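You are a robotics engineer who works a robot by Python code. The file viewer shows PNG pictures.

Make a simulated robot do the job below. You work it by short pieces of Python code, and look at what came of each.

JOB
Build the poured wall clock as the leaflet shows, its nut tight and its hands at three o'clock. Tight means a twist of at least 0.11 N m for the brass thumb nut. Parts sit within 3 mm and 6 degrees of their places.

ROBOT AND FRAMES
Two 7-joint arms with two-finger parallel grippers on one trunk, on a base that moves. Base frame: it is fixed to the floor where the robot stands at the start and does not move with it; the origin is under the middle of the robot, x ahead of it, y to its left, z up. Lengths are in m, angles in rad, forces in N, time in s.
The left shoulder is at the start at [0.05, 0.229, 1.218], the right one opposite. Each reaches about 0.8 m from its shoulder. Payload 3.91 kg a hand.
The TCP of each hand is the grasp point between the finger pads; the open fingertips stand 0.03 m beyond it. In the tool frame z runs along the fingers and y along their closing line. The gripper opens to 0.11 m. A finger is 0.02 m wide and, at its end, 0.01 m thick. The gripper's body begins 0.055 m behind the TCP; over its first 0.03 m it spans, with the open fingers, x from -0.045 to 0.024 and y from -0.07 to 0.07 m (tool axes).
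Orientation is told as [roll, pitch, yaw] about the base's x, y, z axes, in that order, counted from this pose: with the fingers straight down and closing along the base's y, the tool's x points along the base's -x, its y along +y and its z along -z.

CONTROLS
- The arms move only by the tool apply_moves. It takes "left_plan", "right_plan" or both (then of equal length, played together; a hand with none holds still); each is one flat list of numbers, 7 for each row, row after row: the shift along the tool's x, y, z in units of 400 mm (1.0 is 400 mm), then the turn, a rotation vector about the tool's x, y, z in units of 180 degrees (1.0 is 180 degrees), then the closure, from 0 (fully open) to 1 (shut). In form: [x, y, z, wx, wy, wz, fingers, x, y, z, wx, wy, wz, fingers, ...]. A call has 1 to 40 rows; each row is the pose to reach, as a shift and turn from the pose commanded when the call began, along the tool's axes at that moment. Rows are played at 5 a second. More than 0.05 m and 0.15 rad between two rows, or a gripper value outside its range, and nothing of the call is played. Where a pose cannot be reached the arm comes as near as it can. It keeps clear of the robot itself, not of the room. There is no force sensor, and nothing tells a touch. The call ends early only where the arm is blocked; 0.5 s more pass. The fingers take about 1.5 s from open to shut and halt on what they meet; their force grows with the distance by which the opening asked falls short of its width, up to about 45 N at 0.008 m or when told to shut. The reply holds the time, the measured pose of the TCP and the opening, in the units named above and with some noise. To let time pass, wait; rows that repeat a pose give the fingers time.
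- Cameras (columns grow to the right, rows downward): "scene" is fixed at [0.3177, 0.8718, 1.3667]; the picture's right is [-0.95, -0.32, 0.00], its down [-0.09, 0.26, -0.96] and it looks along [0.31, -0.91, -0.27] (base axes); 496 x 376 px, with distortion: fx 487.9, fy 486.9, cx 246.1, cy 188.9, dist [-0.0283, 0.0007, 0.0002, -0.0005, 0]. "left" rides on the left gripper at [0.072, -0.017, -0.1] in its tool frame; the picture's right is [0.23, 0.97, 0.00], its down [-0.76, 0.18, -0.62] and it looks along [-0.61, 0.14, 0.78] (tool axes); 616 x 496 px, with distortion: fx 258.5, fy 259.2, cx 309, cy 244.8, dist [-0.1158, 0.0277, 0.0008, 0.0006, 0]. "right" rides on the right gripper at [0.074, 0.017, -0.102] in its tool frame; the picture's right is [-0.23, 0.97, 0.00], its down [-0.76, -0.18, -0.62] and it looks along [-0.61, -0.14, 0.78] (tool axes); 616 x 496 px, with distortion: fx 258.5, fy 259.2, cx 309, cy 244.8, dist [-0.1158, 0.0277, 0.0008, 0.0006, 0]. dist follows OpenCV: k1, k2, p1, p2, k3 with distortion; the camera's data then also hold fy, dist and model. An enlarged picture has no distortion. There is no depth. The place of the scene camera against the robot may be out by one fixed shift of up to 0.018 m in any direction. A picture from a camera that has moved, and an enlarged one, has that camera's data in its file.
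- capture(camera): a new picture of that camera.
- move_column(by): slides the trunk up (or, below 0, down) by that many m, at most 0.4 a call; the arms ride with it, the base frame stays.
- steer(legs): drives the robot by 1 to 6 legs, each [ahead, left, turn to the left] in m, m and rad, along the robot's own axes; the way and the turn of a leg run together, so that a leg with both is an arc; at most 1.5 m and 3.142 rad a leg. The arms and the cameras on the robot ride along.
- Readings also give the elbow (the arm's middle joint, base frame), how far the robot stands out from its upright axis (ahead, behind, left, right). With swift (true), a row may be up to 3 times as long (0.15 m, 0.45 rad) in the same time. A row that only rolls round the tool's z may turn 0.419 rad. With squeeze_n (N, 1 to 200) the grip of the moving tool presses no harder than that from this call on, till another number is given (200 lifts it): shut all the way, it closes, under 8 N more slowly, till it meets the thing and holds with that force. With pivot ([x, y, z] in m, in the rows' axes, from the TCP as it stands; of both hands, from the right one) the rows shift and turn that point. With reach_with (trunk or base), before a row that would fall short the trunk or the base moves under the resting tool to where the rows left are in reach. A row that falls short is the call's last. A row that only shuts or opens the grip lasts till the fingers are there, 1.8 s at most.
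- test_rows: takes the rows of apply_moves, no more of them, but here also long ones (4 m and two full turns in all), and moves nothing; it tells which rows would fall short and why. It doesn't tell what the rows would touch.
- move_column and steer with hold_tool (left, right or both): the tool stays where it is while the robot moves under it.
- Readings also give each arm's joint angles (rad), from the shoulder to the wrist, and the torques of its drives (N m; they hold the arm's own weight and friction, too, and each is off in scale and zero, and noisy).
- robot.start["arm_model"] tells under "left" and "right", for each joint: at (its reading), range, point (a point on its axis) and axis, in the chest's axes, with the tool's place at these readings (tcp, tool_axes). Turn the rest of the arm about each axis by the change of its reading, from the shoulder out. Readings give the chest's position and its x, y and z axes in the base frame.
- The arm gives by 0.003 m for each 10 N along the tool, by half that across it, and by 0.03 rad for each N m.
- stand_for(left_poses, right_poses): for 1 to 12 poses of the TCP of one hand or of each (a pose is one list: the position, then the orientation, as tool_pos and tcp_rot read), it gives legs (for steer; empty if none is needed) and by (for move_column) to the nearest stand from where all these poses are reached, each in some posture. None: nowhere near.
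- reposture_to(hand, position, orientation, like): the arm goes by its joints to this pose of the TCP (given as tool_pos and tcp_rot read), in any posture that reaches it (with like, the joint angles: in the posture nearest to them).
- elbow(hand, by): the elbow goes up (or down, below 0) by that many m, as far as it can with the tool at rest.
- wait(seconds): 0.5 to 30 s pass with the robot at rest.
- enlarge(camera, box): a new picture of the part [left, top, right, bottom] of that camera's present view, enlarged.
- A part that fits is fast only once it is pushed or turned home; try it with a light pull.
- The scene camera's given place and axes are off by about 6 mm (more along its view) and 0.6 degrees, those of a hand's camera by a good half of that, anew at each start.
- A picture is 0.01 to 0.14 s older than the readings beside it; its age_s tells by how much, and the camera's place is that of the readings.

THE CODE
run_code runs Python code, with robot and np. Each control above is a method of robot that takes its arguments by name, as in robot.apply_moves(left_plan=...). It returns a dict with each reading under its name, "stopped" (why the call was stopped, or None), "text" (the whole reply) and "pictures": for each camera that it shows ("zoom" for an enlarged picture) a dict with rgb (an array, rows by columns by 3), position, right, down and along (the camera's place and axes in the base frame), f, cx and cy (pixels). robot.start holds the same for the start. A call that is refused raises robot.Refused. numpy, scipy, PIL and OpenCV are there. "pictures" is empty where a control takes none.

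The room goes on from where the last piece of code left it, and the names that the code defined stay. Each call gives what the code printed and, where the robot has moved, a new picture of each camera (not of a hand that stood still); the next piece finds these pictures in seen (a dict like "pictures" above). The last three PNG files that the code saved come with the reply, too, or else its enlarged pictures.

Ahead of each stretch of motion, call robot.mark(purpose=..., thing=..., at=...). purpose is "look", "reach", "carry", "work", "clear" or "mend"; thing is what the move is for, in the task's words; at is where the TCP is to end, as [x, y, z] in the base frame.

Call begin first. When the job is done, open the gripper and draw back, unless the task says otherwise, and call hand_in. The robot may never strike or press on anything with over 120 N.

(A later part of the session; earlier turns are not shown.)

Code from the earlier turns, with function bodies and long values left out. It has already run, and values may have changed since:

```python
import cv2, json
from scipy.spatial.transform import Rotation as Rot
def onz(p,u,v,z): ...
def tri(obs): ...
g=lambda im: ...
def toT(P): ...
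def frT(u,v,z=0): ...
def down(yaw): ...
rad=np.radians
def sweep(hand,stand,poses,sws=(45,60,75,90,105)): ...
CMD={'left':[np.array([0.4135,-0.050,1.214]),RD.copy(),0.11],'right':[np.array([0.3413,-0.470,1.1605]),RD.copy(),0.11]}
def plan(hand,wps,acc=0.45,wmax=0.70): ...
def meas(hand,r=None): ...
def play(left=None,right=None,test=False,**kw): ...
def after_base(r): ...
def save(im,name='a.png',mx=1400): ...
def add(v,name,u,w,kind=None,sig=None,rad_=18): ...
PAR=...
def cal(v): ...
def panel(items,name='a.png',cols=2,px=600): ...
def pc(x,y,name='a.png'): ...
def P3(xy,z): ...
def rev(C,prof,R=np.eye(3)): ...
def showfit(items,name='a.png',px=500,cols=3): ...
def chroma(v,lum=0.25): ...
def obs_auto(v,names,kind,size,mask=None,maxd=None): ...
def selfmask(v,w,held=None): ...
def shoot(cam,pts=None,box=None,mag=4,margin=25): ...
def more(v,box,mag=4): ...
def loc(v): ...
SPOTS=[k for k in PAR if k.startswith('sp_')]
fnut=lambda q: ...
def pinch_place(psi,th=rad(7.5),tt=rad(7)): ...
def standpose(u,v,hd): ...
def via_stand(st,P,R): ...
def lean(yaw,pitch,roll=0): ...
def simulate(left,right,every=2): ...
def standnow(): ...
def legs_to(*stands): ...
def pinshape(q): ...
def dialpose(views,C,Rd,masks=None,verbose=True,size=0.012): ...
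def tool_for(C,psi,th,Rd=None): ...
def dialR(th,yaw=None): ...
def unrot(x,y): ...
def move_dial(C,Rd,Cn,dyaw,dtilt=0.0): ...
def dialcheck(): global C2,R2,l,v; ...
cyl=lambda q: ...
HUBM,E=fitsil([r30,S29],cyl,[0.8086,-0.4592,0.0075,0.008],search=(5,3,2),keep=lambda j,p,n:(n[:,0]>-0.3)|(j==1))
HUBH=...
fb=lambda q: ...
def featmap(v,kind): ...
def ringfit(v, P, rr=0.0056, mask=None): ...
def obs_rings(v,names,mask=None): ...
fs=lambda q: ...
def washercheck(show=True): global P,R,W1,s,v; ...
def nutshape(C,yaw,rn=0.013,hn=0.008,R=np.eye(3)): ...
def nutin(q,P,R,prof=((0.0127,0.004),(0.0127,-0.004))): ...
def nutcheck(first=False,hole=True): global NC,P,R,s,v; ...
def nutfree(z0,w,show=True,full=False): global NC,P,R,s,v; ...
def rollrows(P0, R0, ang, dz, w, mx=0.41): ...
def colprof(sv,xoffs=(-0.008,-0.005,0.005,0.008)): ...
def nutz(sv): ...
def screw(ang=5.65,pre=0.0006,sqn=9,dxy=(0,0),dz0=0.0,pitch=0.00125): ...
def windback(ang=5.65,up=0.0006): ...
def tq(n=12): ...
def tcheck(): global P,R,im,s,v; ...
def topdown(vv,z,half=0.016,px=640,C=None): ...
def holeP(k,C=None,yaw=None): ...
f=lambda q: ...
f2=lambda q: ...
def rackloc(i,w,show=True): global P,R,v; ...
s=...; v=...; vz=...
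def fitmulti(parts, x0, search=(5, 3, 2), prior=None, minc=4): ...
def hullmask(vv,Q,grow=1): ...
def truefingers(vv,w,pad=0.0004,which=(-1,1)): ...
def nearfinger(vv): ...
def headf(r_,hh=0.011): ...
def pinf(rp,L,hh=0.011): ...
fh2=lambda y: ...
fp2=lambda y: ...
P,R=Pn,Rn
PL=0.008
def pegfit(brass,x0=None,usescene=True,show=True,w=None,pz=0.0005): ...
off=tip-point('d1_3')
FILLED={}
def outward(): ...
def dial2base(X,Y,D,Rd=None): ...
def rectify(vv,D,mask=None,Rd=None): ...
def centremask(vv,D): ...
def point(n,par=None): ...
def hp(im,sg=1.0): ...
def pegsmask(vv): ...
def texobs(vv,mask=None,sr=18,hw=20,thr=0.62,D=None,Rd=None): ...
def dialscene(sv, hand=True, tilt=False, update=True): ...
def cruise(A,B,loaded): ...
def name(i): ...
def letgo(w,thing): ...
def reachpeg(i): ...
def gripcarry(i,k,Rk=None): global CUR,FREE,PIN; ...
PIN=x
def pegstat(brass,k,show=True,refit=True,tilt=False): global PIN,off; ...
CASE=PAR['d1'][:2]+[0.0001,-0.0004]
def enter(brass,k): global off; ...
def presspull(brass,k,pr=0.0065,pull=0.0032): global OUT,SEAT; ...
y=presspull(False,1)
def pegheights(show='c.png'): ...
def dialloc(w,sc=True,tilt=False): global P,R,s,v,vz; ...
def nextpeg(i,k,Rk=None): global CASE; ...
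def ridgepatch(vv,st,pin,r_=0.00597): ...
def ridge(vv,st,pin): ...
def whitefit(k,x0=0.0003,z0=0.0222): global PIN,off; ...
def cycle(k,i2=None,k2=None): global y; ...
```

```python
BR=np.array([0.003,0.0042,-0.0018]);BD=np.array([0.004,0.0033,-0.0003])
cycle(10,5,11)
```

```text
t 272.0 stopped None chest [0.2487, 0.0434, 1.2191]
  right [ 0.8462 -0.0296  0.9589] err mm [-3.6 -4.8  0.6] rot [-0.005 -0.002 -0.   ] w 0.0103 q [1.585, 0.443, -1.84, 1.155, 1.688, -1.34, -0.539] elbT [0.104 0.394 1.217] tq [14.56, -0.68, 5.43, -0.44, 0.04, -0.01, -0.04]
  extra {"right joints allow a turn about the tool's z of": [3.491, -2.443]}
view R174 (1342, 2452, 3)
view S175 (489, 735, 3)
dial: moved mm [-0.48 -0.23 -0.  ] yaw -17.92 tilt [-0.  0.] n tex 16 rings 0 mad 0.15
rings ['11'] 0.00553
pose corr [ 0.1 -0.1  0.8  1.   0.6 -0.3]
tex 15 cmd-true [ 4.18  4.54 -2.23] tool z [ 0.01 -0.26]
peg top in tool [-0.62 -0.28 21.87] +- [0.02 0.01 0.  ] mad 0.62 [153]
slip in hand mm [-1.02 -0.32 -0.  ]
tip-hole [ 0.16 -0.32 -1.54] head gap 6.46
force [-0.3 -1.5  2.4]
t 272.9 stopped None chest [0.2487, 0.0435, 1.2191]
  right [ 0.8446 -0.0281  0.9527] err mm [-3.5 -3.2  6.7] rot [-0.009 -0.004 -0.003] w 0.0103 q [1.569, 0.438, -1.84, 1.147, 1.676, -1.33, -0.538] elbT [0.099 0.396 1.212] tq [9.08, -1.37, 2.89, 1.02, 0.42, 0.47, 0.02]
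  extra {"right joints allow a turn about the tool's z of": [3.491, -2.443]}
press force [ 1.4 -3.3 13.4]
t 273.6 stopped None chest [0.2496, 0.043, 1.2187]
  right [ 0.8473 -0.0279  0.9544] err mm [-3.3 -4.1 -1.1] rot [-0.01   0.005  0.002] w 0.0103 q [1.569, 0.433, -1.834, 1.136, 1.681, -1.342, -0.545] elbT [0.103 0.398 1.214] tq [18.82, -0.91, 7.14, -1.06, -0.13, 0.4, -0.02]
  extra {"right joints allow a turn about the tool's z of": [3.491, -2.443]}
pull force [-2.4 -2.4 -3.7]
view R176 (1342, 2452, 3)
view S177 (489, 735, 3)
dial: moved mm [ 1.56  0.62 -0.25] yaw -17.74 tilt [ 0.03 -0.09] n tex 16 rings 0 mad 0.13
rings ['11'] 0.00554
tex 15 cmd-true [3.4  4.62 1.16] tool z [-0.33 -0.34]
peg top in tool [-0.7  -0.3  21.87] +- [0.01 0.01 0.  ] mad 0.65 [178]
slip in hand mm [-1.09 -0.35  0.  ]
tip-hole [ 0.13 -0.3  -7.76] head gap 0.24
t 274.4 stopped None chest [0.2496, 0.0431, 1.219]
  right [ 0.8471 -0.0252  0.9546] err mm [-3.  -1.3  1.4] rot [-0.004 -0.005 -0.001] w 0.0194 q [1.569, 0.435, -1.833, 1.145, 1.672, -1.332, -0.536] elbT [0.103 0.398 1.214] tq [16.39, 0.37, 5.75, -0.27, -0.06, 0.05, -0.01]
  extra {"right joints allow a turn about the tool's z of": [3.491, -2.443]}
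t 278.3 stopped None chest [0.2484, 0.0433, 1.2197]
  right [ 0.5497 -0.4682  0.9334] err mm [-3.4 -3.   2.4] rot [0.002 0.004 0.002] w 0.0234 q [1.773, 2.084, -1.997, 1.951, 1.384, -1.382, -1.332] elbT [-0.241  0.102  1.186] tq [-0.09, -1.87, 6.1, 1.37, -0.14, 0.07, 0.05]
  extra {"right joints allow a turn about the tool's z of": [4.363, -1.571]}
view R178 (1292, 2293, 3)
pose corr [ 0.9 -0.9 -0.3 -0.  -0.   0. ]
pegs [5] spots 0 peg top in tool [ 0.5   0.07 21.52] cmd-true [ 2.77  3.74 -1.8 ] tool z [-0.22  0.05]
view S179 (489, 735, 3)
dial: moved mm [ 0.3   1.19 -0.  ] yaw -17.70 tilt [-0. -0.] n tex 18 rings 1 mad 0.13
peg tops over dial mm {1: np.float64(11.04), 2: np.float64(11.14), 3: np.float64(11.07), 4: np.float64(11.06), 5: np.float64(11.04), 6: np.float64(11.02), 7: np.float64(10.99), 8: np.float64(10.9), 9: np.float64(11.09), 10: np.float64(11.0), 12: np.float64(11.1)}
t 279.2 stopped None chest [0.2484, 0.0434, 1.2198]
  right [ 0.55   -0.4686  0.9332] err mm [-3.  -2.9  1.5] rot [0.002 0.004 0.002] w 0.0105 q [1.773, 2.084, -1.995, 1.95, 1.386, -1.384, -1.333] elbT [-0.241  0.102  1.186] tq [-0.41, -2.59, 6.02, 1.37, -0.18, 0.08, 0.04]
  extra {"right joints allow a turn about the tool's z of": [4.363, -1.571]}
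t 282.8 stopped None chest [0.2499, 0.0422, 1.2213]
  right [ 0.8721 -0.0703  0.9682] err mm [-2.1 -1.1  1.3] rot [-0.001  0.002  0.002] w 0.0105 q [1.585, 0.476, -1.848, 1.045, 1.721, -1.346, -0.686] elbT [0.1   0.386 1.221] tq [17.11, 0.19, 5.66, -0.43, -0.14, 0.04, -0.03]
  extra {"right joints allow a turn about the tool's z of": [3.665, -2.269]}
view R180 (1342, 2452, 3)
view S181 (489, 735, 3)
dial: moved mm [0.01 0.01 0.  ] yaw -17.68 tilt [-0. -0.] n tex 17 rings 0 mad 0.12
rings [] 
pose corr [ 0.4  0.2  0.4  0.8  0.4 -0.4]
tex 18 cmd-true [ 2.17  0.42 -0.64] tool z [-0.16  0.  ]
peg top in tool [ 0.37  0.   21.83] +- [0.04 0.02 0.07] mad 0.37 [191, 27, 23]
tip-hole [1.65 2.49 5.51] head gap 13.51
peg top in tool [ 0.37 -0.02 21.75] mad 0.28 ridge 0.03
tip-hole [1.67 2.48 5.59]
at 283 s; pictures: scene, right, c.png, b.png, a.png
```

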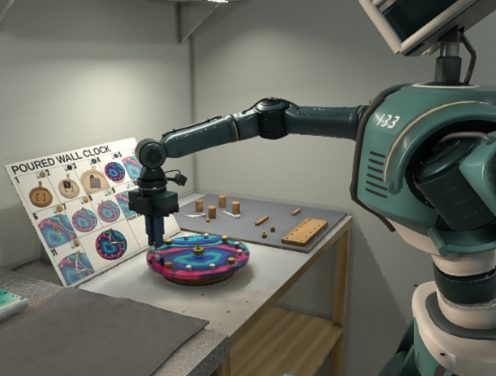

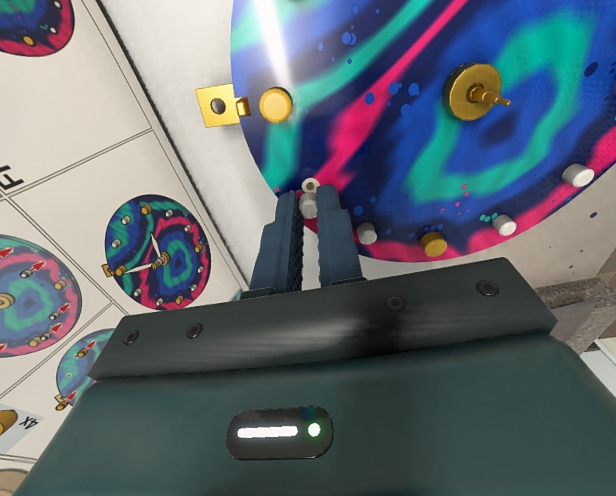

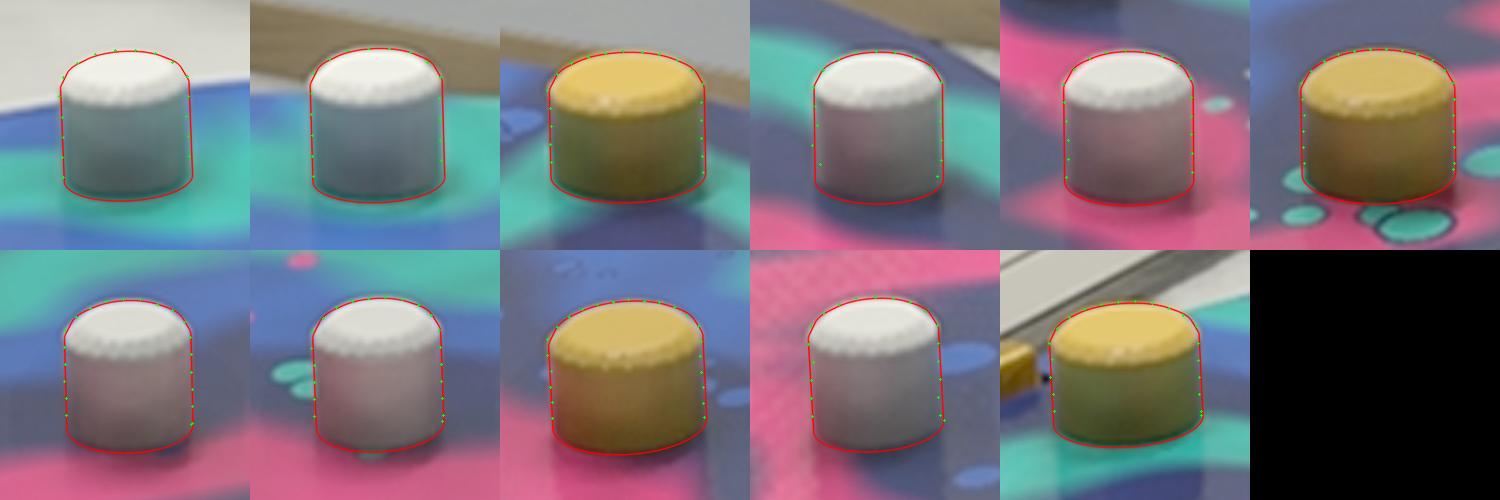

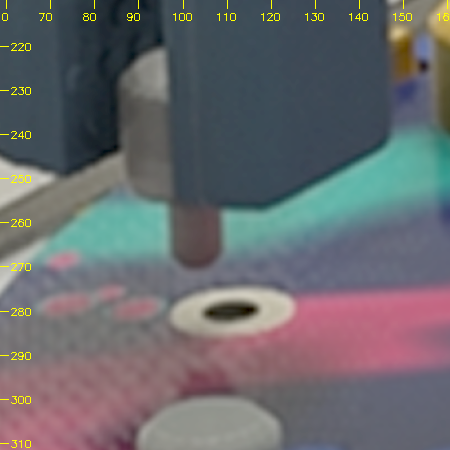

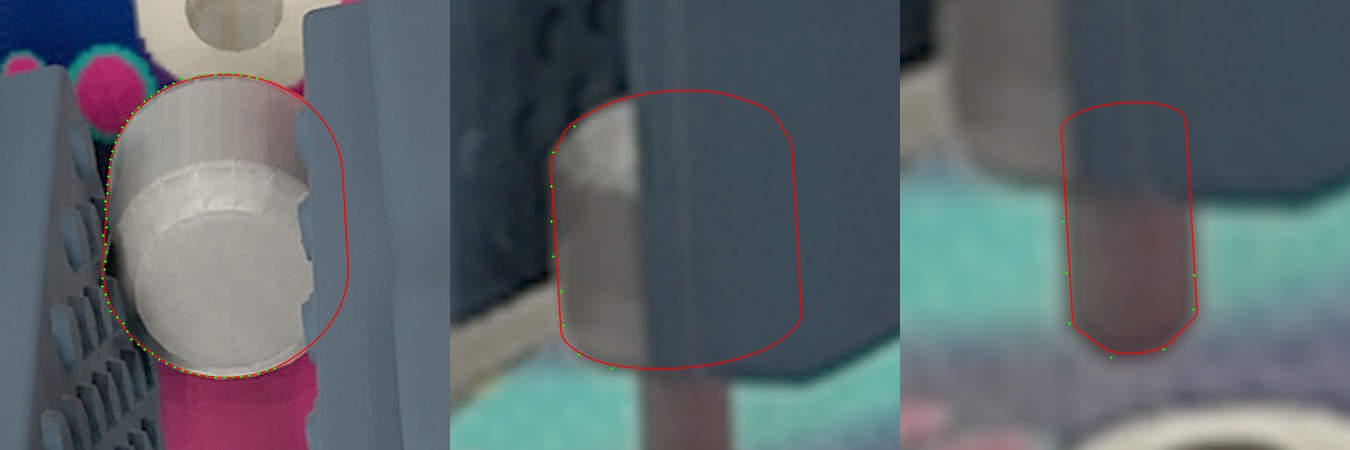

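```python
P0=CMD['right'][0].copy()
r=play(right=plan('right',[dict(P=P0-[off[0],off[1],off[2]-0.0015],v=0.04)]))
pegstat(False,11,refit=False,show=False)
cycle(11)
```

```text
t 283.4 stopped None chest [0.25, 0.0421, 1.2212]
  right [ 0.8683 -0.0729  0.9651] err mm [-4.2 -1.3  2.3] rot [-0.001  0.002  0.002] w 0.0105 q [1.581, 0.494, -1.85, 1.068, 1.714, -1.337, -0.679] elbT [0.102 0.384 1.222] tq [16.39, 0.24, 5.52, -0.58, -0.11, 0.05, 0.0]
  extra {"right joints allow a turn about the tool's z of": [3.665, -2.269]}
view R182 (1342, 2452, 3)
view S183 (489, 735, 3)
dial: moved mm [-0. -0. -0.] yaw -17.68 tilt [-0. -0.] n tex 17 rings 0 mad 0.10
rings [] 
pose corr [ 0.   0.4  0.1  1.   0.4 -0. ]
tex 19 cmd-true [ 3.51  1.51 -0.91] tool z [-0.13  0.04]
peg top in tool [-0.73 -0.43 21.75] +- [0.01 0.01 0.  ] mad 0.88 [155]
slip in hand mm [-1.1  -0.41  0.  ]
tip-hole [-1.32 -1.07  1.77] head gap 9.77
t 284.1 stopped None chest [0.2495, 0.0424, 1.2213]
  right [ 0.8705 -0.073   0.96  ] err mm [-3.4 -2.4  2.5] rot [0.001 0.002 0.002] w 0.0105 q [1.571, 0.485, -1.848, 1.052, 1.712, -1.333, -0.688] elbT [0.1   0.382 1.217] tq [14.48, 0.67, 4.45, -0.7, -0.28, 0.04, -0.04]
  extra {"right joints allow a turn about the tool's z of": [3.665, -2.269]}
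view R184 (1342, 2452, 3)
view S185 (489, 735, 3)
dial: moved mm [-0.14 -0.13 -0.  ] yaw -17.74 tilt [-0.  0.] n tex 17 rings 0 mad 0.13
rings [] 
pose corr [-0.4 -0.1  1.2  0.7 -0.1 -0. ]
tex 19 cmd-true [ 3.56  1.9  -2.58] tool z [-0.06  0.05]
peg top in tool [-0.75 -0.42 21.75] +- [0.02 0.01 0.  ] mad 0.97 [152]
slip in hand mm [-1.13 -0.4   0.  ]
tip-hole [ 0.12 -0.14 -1.83] head gap 6.17
force [-1.   0.8  4.8]
t 285.0 stopped None chest [0.2489, 0.0435, 1.2245]
  right [ 0.8698 -0.0733  0.9557] err mm [-2.3 -2.6  9.8] rot [ 0.001 -0.008  0.002] w 0.0105 q [1.559, 0.49, -1.847, 1.061, 1.696, -1.314, -0.677] elbT [0.101 0.38  1.214] tq [8.72, -0.16, 2.17, 1.04, 0.45, -0.65, 0.04]
  extra {"right joints allow a turn about the tool's z of": [3.665, -2.269]}
press force [ 4.3  0.  12.7]
t 285.7 stopped None chest [0.2498, 0.0421, 1.2228]
  right [ 0.8701 -0.0733  0.9561] err mm [-4.6 -3.5  0.7] rot [-0.001  0.001  0.002] w 0.0105 q [1.559, 0.483, -1.843, 1.051, 1.703, -1.328, -0.686] elbT [0.1   0.381 1.215] tq [17.9, 0.26, 6.09, -0.29, -0.03, -0.42, 0.01]
  extra {"right joints allow a turn about the tool's z of": [3.665, -2.269]}
pull force [ 2.   0.6 -2.8]
view R186 (1342, 2452, 3)
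view S187 (489, 735, 3)
dial: moved mm [-0.05 -0.13 -0.06] yaw -17.77 tilt [-0.01 -0.07] n tex 16 rings 0 mad 0.07
rings [] 
tex 19 cmd-true [4.36 2.75 1.32] tool z [-0.24 -0.09]
peg top in tool [-0.64 -0.26 21.75] +- [0.01 0.01 0.  ] mad 0.71 [178]
slip in hand mm [-1.02 -0.24 -0.  ]
tip-hole [ 0.1  -0.18 -7.92] head gap 0.08
at 286 s; pictures: scene, right, a.png, b.png
```

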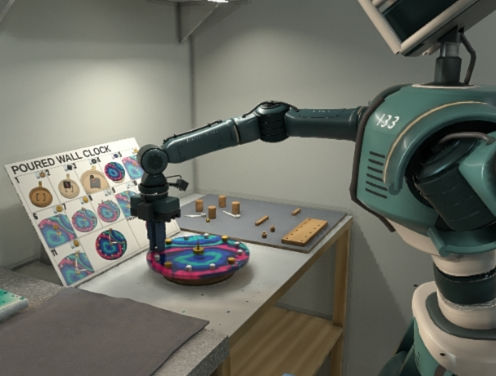

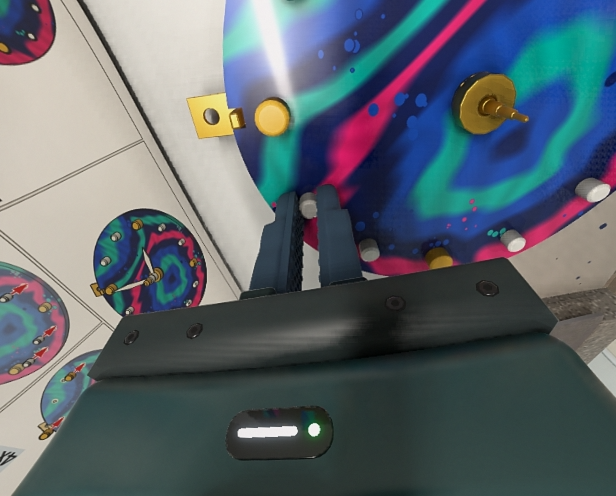

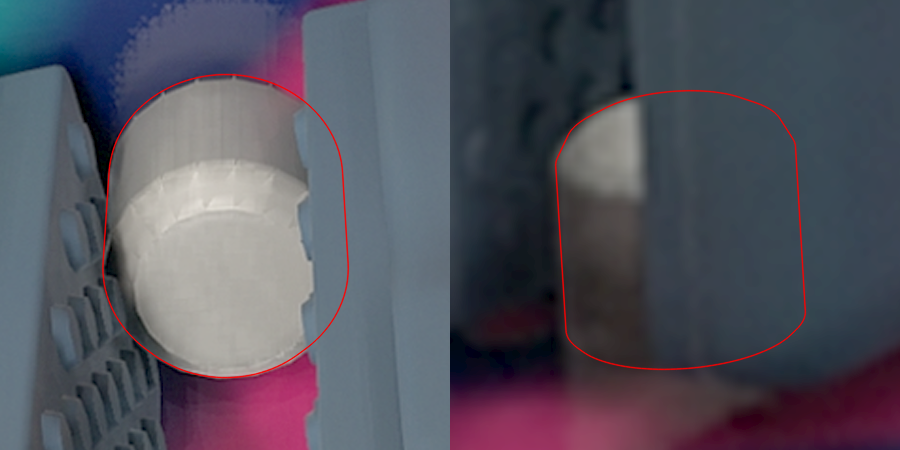

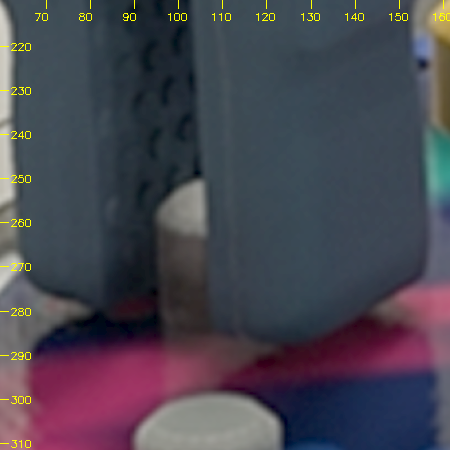

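```python
sl=shoot('scene',box=[0,130,190,290],mag=6);sm=shoot('scene',box=[170,188,262,232],mag=6)
save(g(sl['rgb']),'a.png');save(g(cv2.resize(sm['rgb'],None,fx=2.4,fy=2.4,interpolation=cv2.INTER_CUBIC)),'b.png')
HH=P3(HUBH[:2],0.921);HM=P3(HUBM[:2],0.921);CAPP=np.array([0.8806,-0.3971,0.921]);y12=np.degrees(PAR['d1'][3])
for st in [(-0.31,0.55,33,1.22),(-0.31,0.53,40,1.22)]:
    print(st)
    sweep('right',st,[('hhA',HH,down(rad(17))),('hhB',HH,down(rad(60))),('hhC',HH,down(rad(107))),('phA',P3(CASE,0.965),down(rad(y12-90))),('phB',P3(CASE,0.965),down(rad(y12-90+43))),('phC',P3(CASE,0.965),down(rad(y12))),
      ('hm',HM,down(rad(-35))),('pm',P3(CASE,0.973),down(rad(y12))),('cap',CAPP,down(rad(17)))],sws=(60,75,90))
```

```text
view S188 (976, 1163, 3)
view S189 (384, 565, 3)
(-0.31, 0.55, 33, 1.22)
  hhA     60:0.39 75:0.72 90:0.61 [ 1.35  1.22 -1.68  0.83  1.73 -1.29 -0.3 ] elb [0.11 0.21 1.19]
  hhB     60:0.39 75:0.72 90:0.61 [ 1.35  1.22 -1.68  0.83  1.73 -1.29 -1.05] elb [0.11 0.21 1.19]
  hhC     60:0.39 75:0.72 90:0.61 [ 1.35  1.22 -1.68  0.83  1.73 -1.29 -1.87] elb [0.11 0.21 1.19]
  phA     60: --  75: --  90: --  
  phB     60:0.17 75:0.55 90:0.53 [ 1.75  0.98 -2.01  1.85  1.59 -1.26  2.39] elb [0.15 0.28 1.25]
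  phC     60:0.17 75:0.55 90:0.53 [ 1.75  0.98 -2.01  1.85  1.59 -1.26  1.57] elb [0.15 0.28 1.25]
  hm      60: --  75:0.41 90:0.60 [-0.47  1.38  0.34  1.39  1.42 -1.4   0.78] elb [0.02 0.13 1.16]
  pm      60:0.17 75:0.55 90:0.52 [ 1.78  0.98 -2.02  1.86  1.6  -1.27  1.57] elb [0.15 0.28 1.25]
  cap     60:0.13 75:0.75 90:0.61 [ 1.42  1.34 -1.75  1.18  1.67 -1.25 -0.06] elb [0.09 0.18 1.2 ]
(-0.31, 0.53, 40, 1.22)
  hhA     60:0.17 75:0.73 90:0.61 [ 1.18  1.42 -1.5   0.98  1.71 -1.27 -0.23] elb [0.12 0.19 1.2 ]
  hhB     60:0.17 75:0.73 90:0.61 [ 1.18  1.42 -1.5   0.98  1.71 -1.27 -0.98] elb [0.12 0.19 1.2 ]
  hhC     60:0.17 75:0.73 90:0.61 [ 1.18  1.42 -1.5   0.98  1.71 -1.27 -1.8 ] elb [0.12 0.19 1.2 ]
  phA     60: --  75: --  90: --  
  phB     60:0.05 75:0.48 90:0.53 [ 1.32  1.16 -1.48  1.93  1.43 -1.48  2.44] elb [0.16 0.26 1.19]
  phC     60:0.05 75:0.48 90:0.53 [ 1.32  1.16 -1.48  1.93  1.43 -1.48  1.62] elb [0.16 0.26 1.19]
  hm      60:0.66 75:0.63 90:0.29 [ 0.78  1.79 -1.35  1.48 -1.34  1.05 -2.34] elb [0.05 0.13 1.26]
  pm      60:0.04 75:0.47 90:0.52 [ 1.35  1.16 -1.49  1.93  1.44 -1.49  1.62] elb [0.16 0.26 1.19]
  cap     60: --  75:0.77 90:0.61 [ 1.07  1.52 -1.4   1.29  1.64 -1.24 -0.01] elb [0.1  0.17 1.21]
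at 286 s; pictures: a.png, b.png
```

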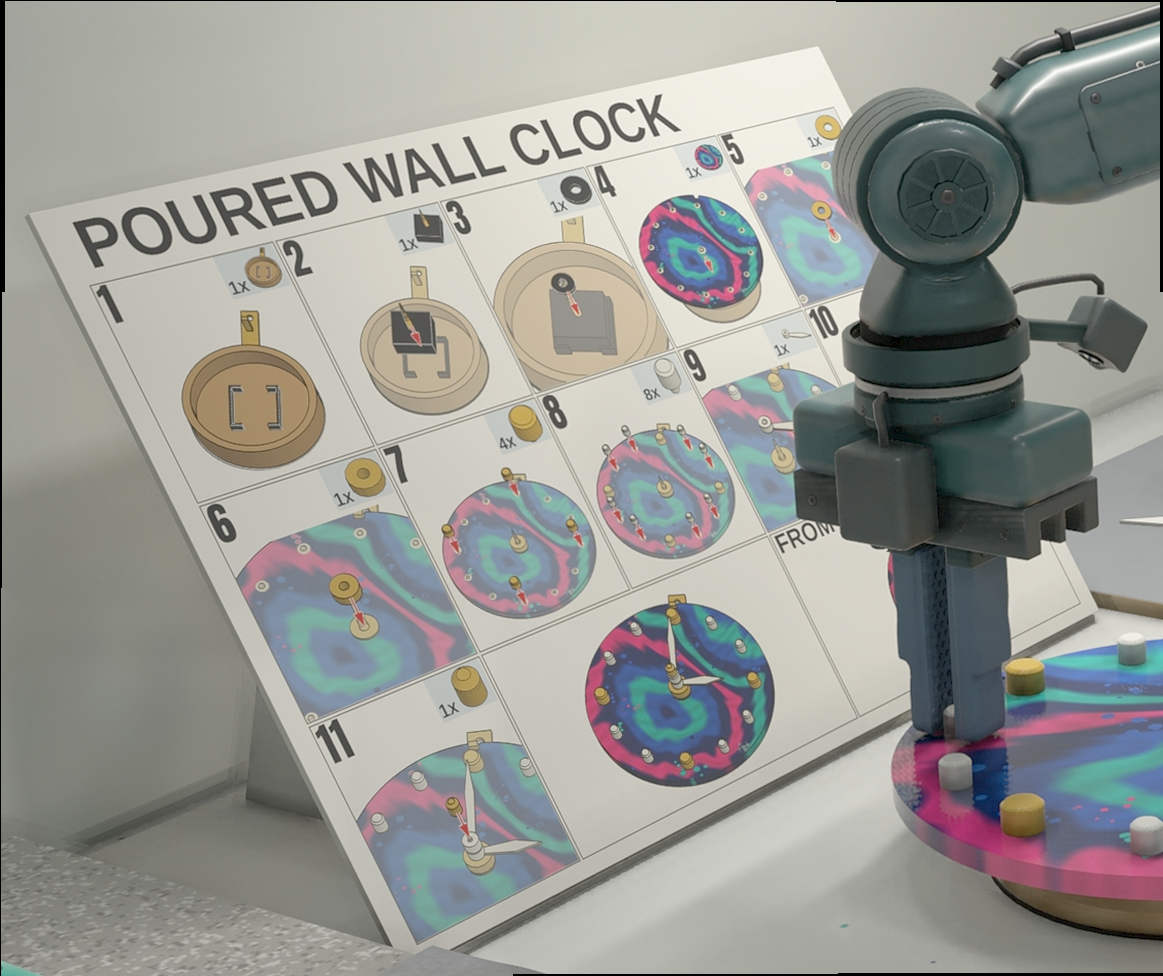

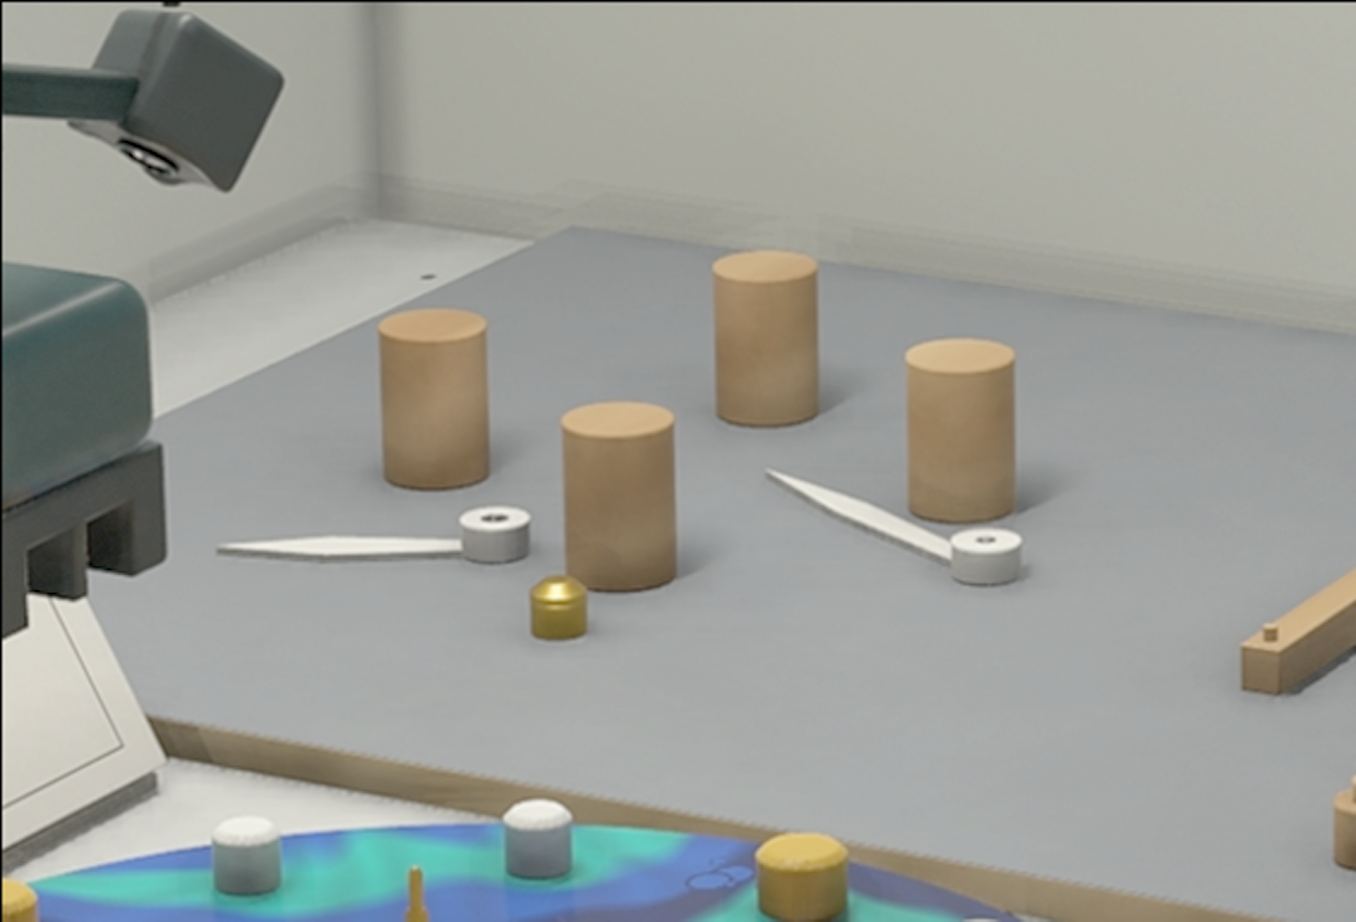

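```python
for st in [(-0.312,0.595,38,1.22),(-0.31,0.60,42,1.22),(-0.31,0.57,36,1.22)]:
    print(st)
    sweep('right',st,[('hh',HH,down(rad(34))),('hh+',HH+[0,0,0.08],down(rad(34))),('ph',P3(CASE,0.965),down(rad(y12-90+17))),('ph+',P3(CASE,1.01),down(rad(y12-90+17))),
      ('hm',HM,down(rad(-35))),('pm',P3(CASE,0.973),down(rad(y12))),('cap',CAPP,down(rad(17)))],sws=(72,80,88))
c=cal(sm);sc_=2.4*1356/1356
def smp(x_,y_): return (x_+0.5)/2.4-0.5,(y_+0.5)/2.4-0.5
for n,(x_,y_),z in [('hour hub top',(494,518),0.8962),('hour tip',(218,548),0.8895),('min hub top',(985,540),0.8962),('min tip',(767,470),0.8895),('post',(618,420),0.923),('post2',(433,325),0.923),('post3',(960,355),0.923)]:
    q=onz(c,*smp(x_,y_),z);print(n,np.round(q,4),np.round(toT(q),4))
```

```text
(-0.312, 0.595, 38, 1.22)
  hh      72:0.73 80:0.68 88:0.62 [ 1.24  1.37 -1.6   0.75  1.79 -1.28 -0.74] elb [0.11 0.26 1.19]
  hh+     72:0.19 80:0.55 88:0.50 [ 1.75  1.44 -1.93  0.85  1.71 -1.45 -0.7 ] elb [0.1  0.24 1.22]
  ph      72:0.21 80:0.22 88:0.23 [ 1.29  1.31 -1.47  1.99  1.44 -1.45  2.77] elb [0.13 0.27 1.19]
  ph+     72:0.10 80:0.23 88:0.23 [ 1.99  1.29 -2.12  2.01  1.61 -1.39  2.77] elb [0.13 0.27 1.25]
  hm      72:0.48 80:0.44 88:0.30 [ 1.53  1.78 -1.91  1.31 -1.46  1.21 -2.52] elb [0.02 0.18 1.22]
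  pm      72:0.20 80:0.58 88:0.55 [ 1.77  1.29 -1.99  2.    1.52 -1.34  1.51] elb [0.13 0.28 1.23]
  cap     72:0.78 80:0.70 88:0.63 [ 1.33  1.53 -1.7   1.15  1.72 -1.23 -0.2 ] elb [0.08 0.22 1.21]
(-0.31, 0.6, 42, 1.22)
  hh      72:0.73 80:0.68 88:0.62 [ 0.8   1.49 -1.17  0.8   1.79 -1.27 -0.76] elb [0.11 0.26 1.19]
  hh+     72: --  80:0.56 88: --  [-0.16  1.6  -0.02  0.89  1.71 -1.45 -0.71] elb [0.1  0.25 1.22]
  ph      72: --  80:0.22 88:0.23 [ 1.    1.44 -1.18  2.06  1.42 -1.45  2.77] elb [0.12 0.27 1.19]
  ph+     72: --  80:0.07 88:0.23 [ 1.56  1.47 -1.63  2.08  1.54 -1.51  2.77] elb [0.12 0.27 1.22]
  hm      72:0.44 80:0.45 88:0.46 [ 1.97  1.97 -2.1   1.31  1.46 -1.38  0.58] elb [0.01 0.18 1.17]
  pm      72: --  80:0.36 88:0.55 [ 1.08  1.45 -1.24  2.07  1.44 -1.46  1.5 ] elb [0.12 0.27 1.2 ]
  cap     72:0.54 80:0.23 88:0.49 [ 1.65  1.65 -2.03  1.18  1.71 -1.22 -0.22] elb [0.08 0.23 1.21]
(-0.31, 0.57, 36, 1.22)
  hh      72:0.74 80:0.68 88:0.62 [ 1.35  1.32 -1.72  0.82  1.78 -1.27 -0.65] elb [0.11 0.23 1.2 ]
  hh+     72:0.29 80:0.56 88:0.50 [ 1.72  1.38 -1.9   0.91  1.7  -1.45 -0.61] elb [0.1  0.22 1.23]
  ph      72:0.17 80:0.17 88:0.18 [ 1.38  1.17 -1.56  1.94  1.44 -1.45  2.82] elb [0.14 0.27 1.19]
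  ph+     72:0.19 80:0.18 88:0.18 [ 2.08  1.1  -2.26  1.96  1.7  -1.28  2.81] elb [0.14 0.28 1.28]
  hm      72:0.58 80:0.35 88:0.16 [ 1.45  1.71 -1.84  1.37 -1.47  1.2  -2.43] elb [0.03 0.15 1.22]
  pm      72:0.36 80:0.65 88:0.55 [ 1.7   1.16 -1.91  1.94  1.54 -1.34  1.55] elb [0.14 0.27 1.23]
  cap     72:0.67 80:0.71 88:0.63 [ 0.88  1.45 -1.15  1.19  1.59 -1.3  -0.11] elb [0.08 0.2  1.19]
hour hub top [ 0.9145 -0.4401  0.8962] [0.4032 0.2392 0.8962]
hour tip [ 0.9711 -0.4216  0.8895] [0.456  0.2666 0.8895]
min hub top [ 0.8092 -0.4583  0.8962] [0.3022 0.2042 0.8962]
min tip [ 0.8792 -0.5094  0.8895] [0.3795 0.1651 0.8895]
post [ 0.8825 -0.434   0.923 ] [0.3706 0.24   0.923 ]
post2 [ 0.949  -0.4871  0.923 ] [0.4448 0.1984 0.923 ]
post3 [ 0.8302 -0.5011  0.923 ] [0.3298 0.1654 0.923 ]
at 286 s; pictures: none, as the robot has not moved
```

```python
FILLED[11]=False;letgo(0.019,'white peg')
HUBH=np.array([0.9143,-0.4399]);AH=np.arctan2(-0.4216+0.4401,0.9711-0.9145);print(np.degrees(AH))
RH=down(AH+rad(17));P0=CMD['right'][0].copy()
robot.mark(purpose='reach',thing='hour hand',at=[float(x) for x in P3(HUBH,0.921)])
pre=frT(0.325,0.285,0.985)
sq=plan('right',[dict(P=P0+[0,0,0.012],r=0),dict(P=P3(P0[:2],0.985),r=0.025),dict(P=pre,R=RH,w=0.021)])
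r=play(right=sq)
v=shoot('right',box=[0,0,616,290],mag=4);m=selfmask(v,0.021);print(obs_auto(v,SPOTS,'spot',0.005,m))
ob=texobs(v,m)
for i,uv,_ in ob: add(v,'tx_%d'%i,*uv,sig=0.5)
print(len(ob));pegheights()
save(g(v['rgb']),'a.png')
```

```text
t 286.4 stopped None chest [0.2496, 0.042, 1.2231]
  right [ 0.8694 -0.0722  0.9527] err mm [-4.8 -2.3 -0.4] rot [-0.001  0.001  0.002] w 0.0193 q [1.557, 0.487, -1.841, 1.054, 1.7, -1.326, -0.682] elbT [0.101 0.381 1.213] tq [16.3, 0.15, 5.53, -0.75, -0.06, 0.01, -0.02]
  extra {"right joints allow a turn about the tool's z of": [3.665, -2.269]}
18.100245474299072
t 288.8 stopped None chest [0.2492, 0.0433, 1.219]
  right [ 0.8405 -0.3844  0.985 ] err mm [-4.3 -2.1  0. ] rot [ 0.004 -0.001  0.   ] w 0.0204 q [1.677, 1.073, -1.925, 1.058, 1.749, -1.368, -0.482] elbT [0.031 0.212 1.228] tq [11.95, -1.54, 5.51, -0.72, -0.18, -0.05, 0.0]
  extra {"right joints allow a turn about the tool's z of": [3.491, -2.443]}
view R190 (1354, 2806, 3)
['sp_q', 'sp_t', 'sp_p']
12
view S191 (489, 735, 3)
dial: moved mm [-0.05  0.11  0.  ] yaw -17.79 tilt [-0. -0.] n tex 17 rings 0 mad 0.12
peg tops over dial mm {1: np.float64(11.03), 2: np.float64(11.14), 3: np.float64(11.08), 4: np.float64(11.06), 5: np.float64(11.03), 6: np.float64(11.04), 7: np.float64(10.98), 8: np.float64(10.9), 9: np.float64(11.1), 10: np.float64(11.01), 11: np.float64(11.04), 12: np.float64(11.12)}
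at 289 s; pictures: scene, right, c.png, a.png
```

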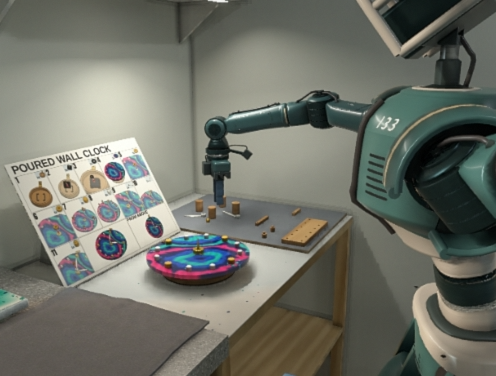

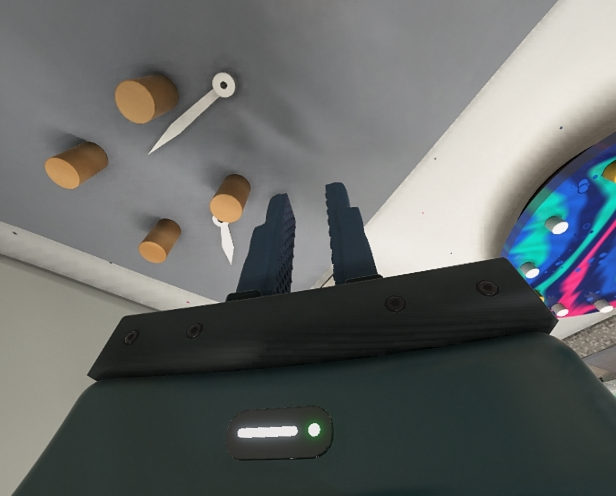

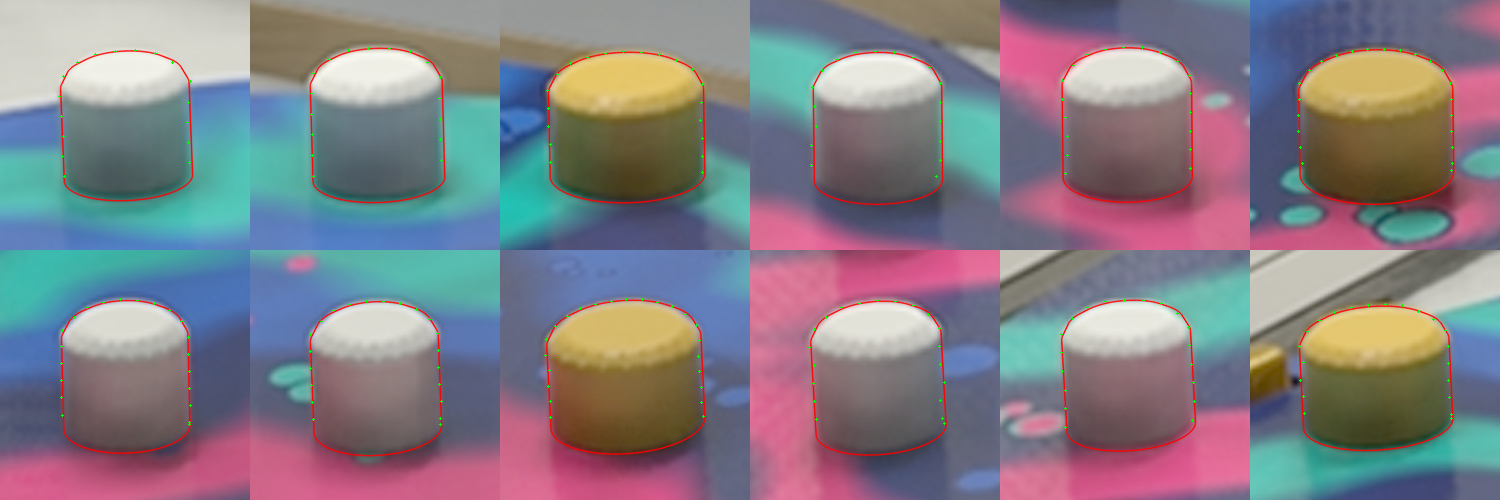

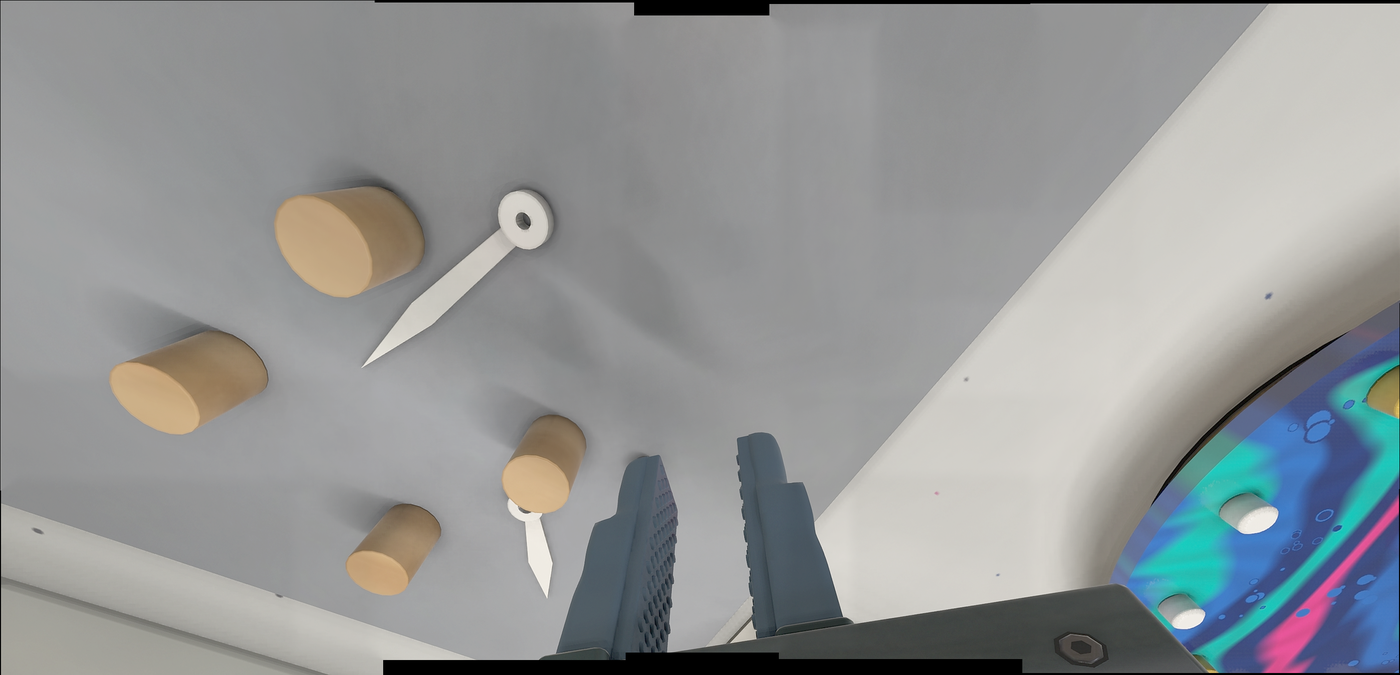

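```python
loc(v);v190=v
POSTS=[frT(0.3706,0.240,0.923),frT(0.3298,0.1654,0.923),frT(0.4448,0.1984,0.923),frT(0.403,0.124,0.923)];it=[]
for j,Cp in enumerate(POSTS):
    fn=lambda q:rev(q[:3],[(q[3]-0.0004,0),(q[3],-0.0004),(q[3],0.8882-q[2])])
    q,E,sd,mad=fitmulti([(chroma(v),fn,None,None),(chroma(sm),fn,None,None)],np.r_[Cp,0.012],search=(8,4,2));PAR['po%d'%j]=q[:3].copy();print(j,np.round(q,4),np.round(toT(q[:3]),4),round(mad,2))
    if j==0: it+=[(v,fn(q),E[0]),(sm,fn(q),E[1])]
vh=more(v,[195,60,250,110],6);vh2=more(v,[195,195,250,275],6)
fn=lambda q:rev(q[:3],[(q[3]-0.0004,0),(q[3],-0.0004),(q[3],0.8882-q[2])])
qm,E,sd,mad=fitmulti([(vh,fn,None,None),(sm,fn,None,None)],np.r_[0.8092,-0.4585,0.8962,0.0075],search=(8,4,2));print('min hub',np.round(qm,4),mad);it+=[(vh,fn(qm),E[0]),(sm,fn(qm),E[1])]
pm=hullmask(vh2,rev(PAR['po0'],[(0.0122,0),(0.0122,-0.03)]),3)
qh,E,sd,mad=fitmulti([(vh2,fn,pm,None),(sm,fn,None,None)],np.r_[HUBH,0.8962,0.0075],search=(8,4,2));print('hour hub',np.round(qh,4),mad);it+=[(vh2,fn(qh),E[0]),(sm,fn(qh),E[1])]
showfit(it,'a.png',cols=6,px=330)
panel([(v,np.r_[0.8792,-0.5094,0.8895],0.02),(vh2,np.r_[0.9711,-0.4216,0.8895],0.02),(vh,qm[:3],0.03),(sm,CAPP-[0,0,0.027],0.03)],'b.png')
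```

```text
pose corr [ 0.4 -0.7 -0.3  0.5 -0.3 -0.9]
0 [ 0.8831 -0.4344  0.9235  0.0118] [0.3712 0.2397 0.9235] 0.21
1 [ 0.8303 -0.501   0.9232  0.012 ] [0.3299 0.1655 0.9232] 0.24
2 [ 0.9494 -0.4872  0.9234  0.0118] [0.4452 0.1983 0.9234] 0.03
3 [ 0.8967 -0.5536  0.9234  0.0119] [0.4039 0.1243 0.9234] 0.19
min hub [ 0.8093 -0.4584  0.8966  0.0074] 0.02000452918503015
hour hub [ 0.9146 -0.44    0.8966  0.0074] 0.1907188901679433
at 289 s; pictures: a.png, b.png
```

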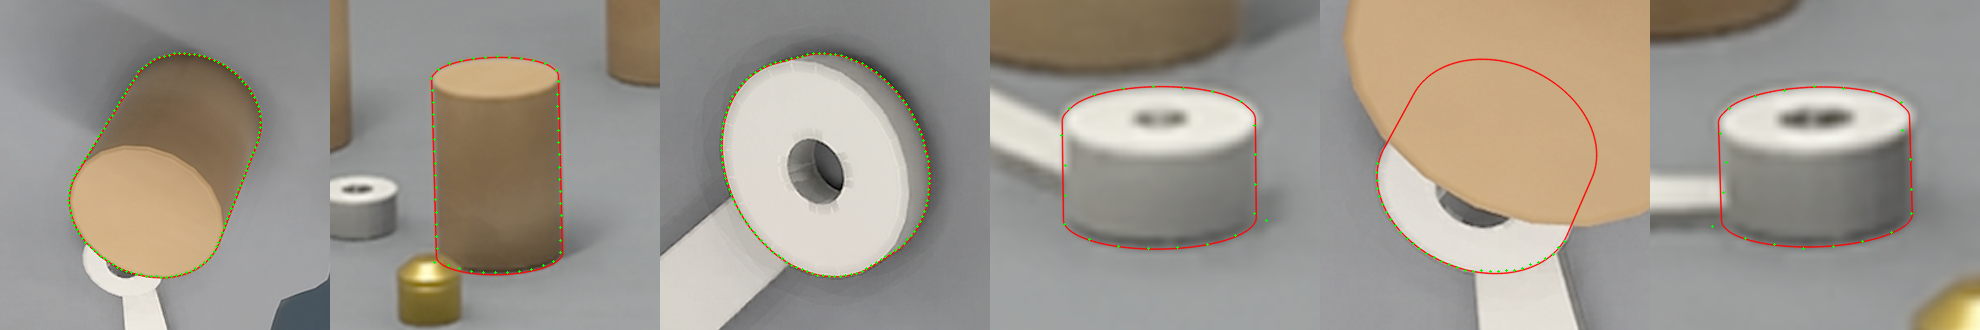

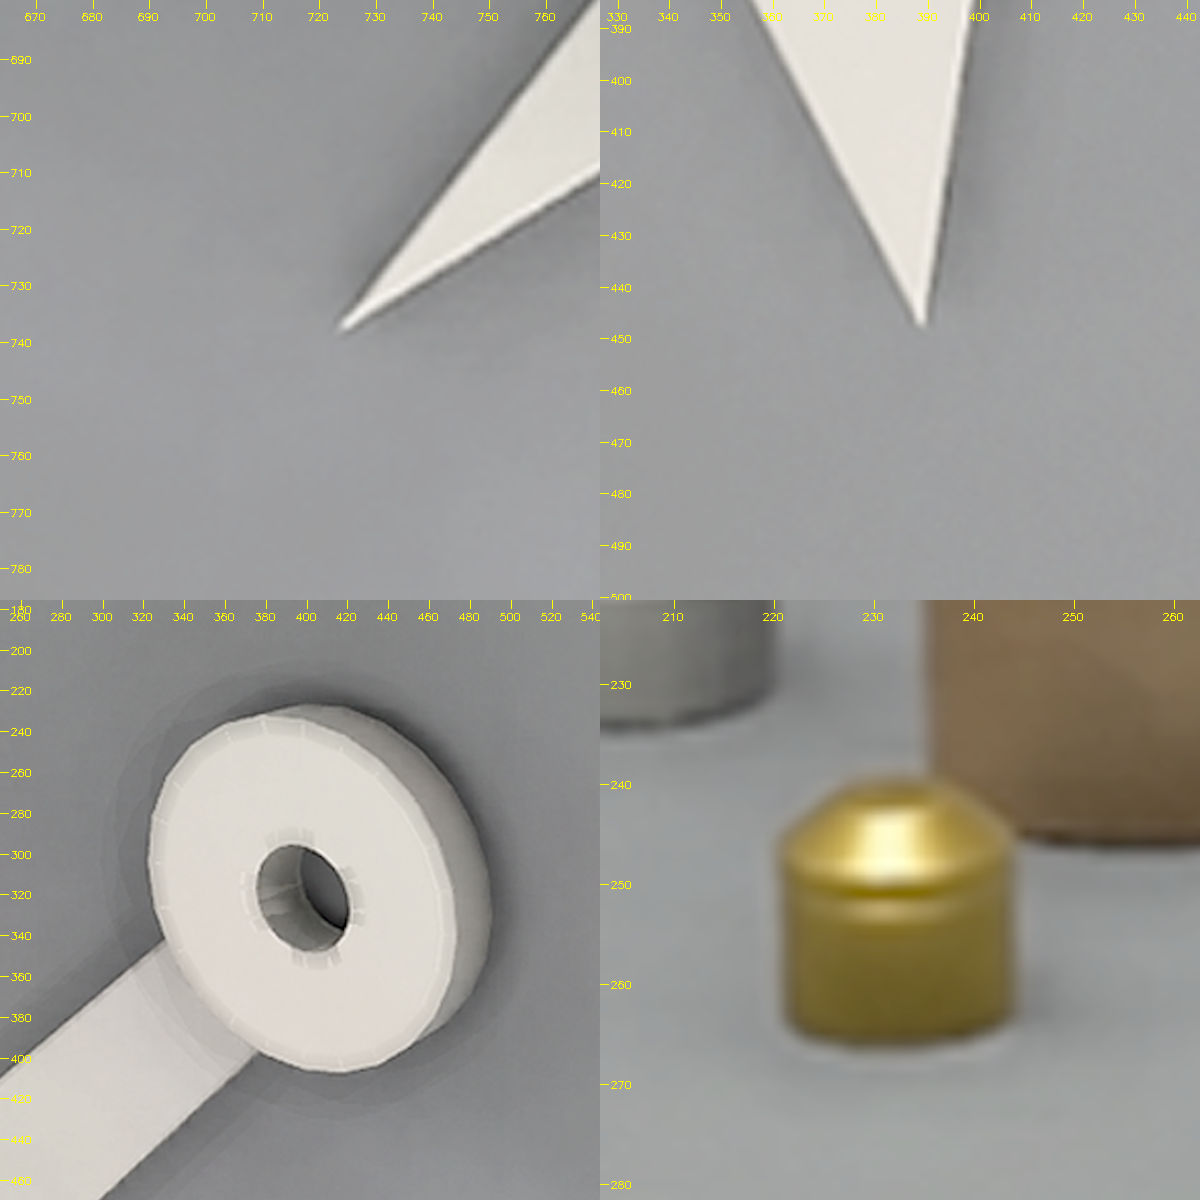

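```python
HUBM=qm[:2].copy();HUBH=qh[:2].copy();PAR['hubm']=qm[:3].copy();PAR['hubh']=qh[:3].copy()
tm=tri([pc(341,329,'b.png'),(cal(sm),*smp(767,470))]);th=tri([pc(922,329,'b.png'),(cal(sm),*smp(217,548))]);print(tm,th)
TM=onz(*pc(341,329,'b.png'),0.8898);THr=onz(*pc(922,329,'b.png'),0.8898)
AMn=np.arctan2(*(TM[:2]-HUBM)[::-1]);AH=np.arctan2(*(THr[:2]-HUBH)[::-1]);print(np.degrees([AMn,AH]),np.linalg.norm(TM[:2]-HUBM),np.linalg.norm(THr[:2]-HUBH))
Pb,Rb=meas('right');bia=CMD['right'][0]-Pb
r=robot.steer(legs=legs_to((-0.312,0.585,36)),hold_tool='right')
CR=[CMD['right'][0].copy(),CMD['right'][1].copy(),CMD['right'][2]];after_base(r)
Pa,Ra=meas('right');CMD['right']=[CR[0]+(Pa-Pb),Rot.from_matrix(Ra@Rb.T@CR[1]).as_matrix(),CR[2]]
print(r['text'][:150],Pa-Pb,Rot.from_matrix(Ra@Rb.T).as_rotvec(),standnow())
```

```text
(array([ 0.8789, -0.5079,  0.8901]), array([0.0004, 0.0004])) (array([ 0.9711, -0.4207,  0.89  ]), array([0.0003, 0.0003]))
[-35.2894  18.6226] 0.08602615588506948 0.06043333052006071
t 292.1 stopped None chest [0.2649, 0.0176, 1.2206]
  left [0.2699 0.4849 1.018 ] err mm [-0.4 -2.8 -2.4] rot [-0.001  0.001  0.003] w 0.0727 q [0.845, 2.161, -2.063, 2.166, -2.344, -1.025, 1.73] elbT [-0.668  0.941  1.318] tq [-2.32, 6.48, 3.58, 0.82, 0.07, -1.04, -0.02]
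  right [ 0.8423 -0.3817  0.9847] err mm [-117.  -167.4   -2. ] rot [-0.004  0.    -0.286] w 0.0204 q [1.716, 1.649, -1.847, 1.456, 1.571, -1.438, -0.344] elbT [0.046 0.177 1.214] tq [5.21, -2.54, 6.45, -0.06, -0.06, -0.03, -0.01]
[0.2645, 0.0197, 0.471] T [-0.3119  0.5859  1.2206] 36.28631215066177 [0.38, 0.295, 0.56, 0.676] [[0.8906, 0.4548, 0.0002], [-0.4548, 0.8906, 0.0], [-0.0002, -0.0001, 1.0]]
time: 292.1
left_tool_pos: [0.2699, 0.4849, 1.018]
left_tcp_rot: [1.446, 0.004, -1.563]
left_grip_width: 0.0727
left_joint angles: [0.845, 2.161, -2.0 [ 0.0018  0.0027 -0.0003] [-0.0084  0.0014  0.012 ] (np.float64(-0.3118831151118634), np.float64(0.5858997290561927), np.float64(36.35189984024456))
at 292 s; pictures: scene, right, left
```

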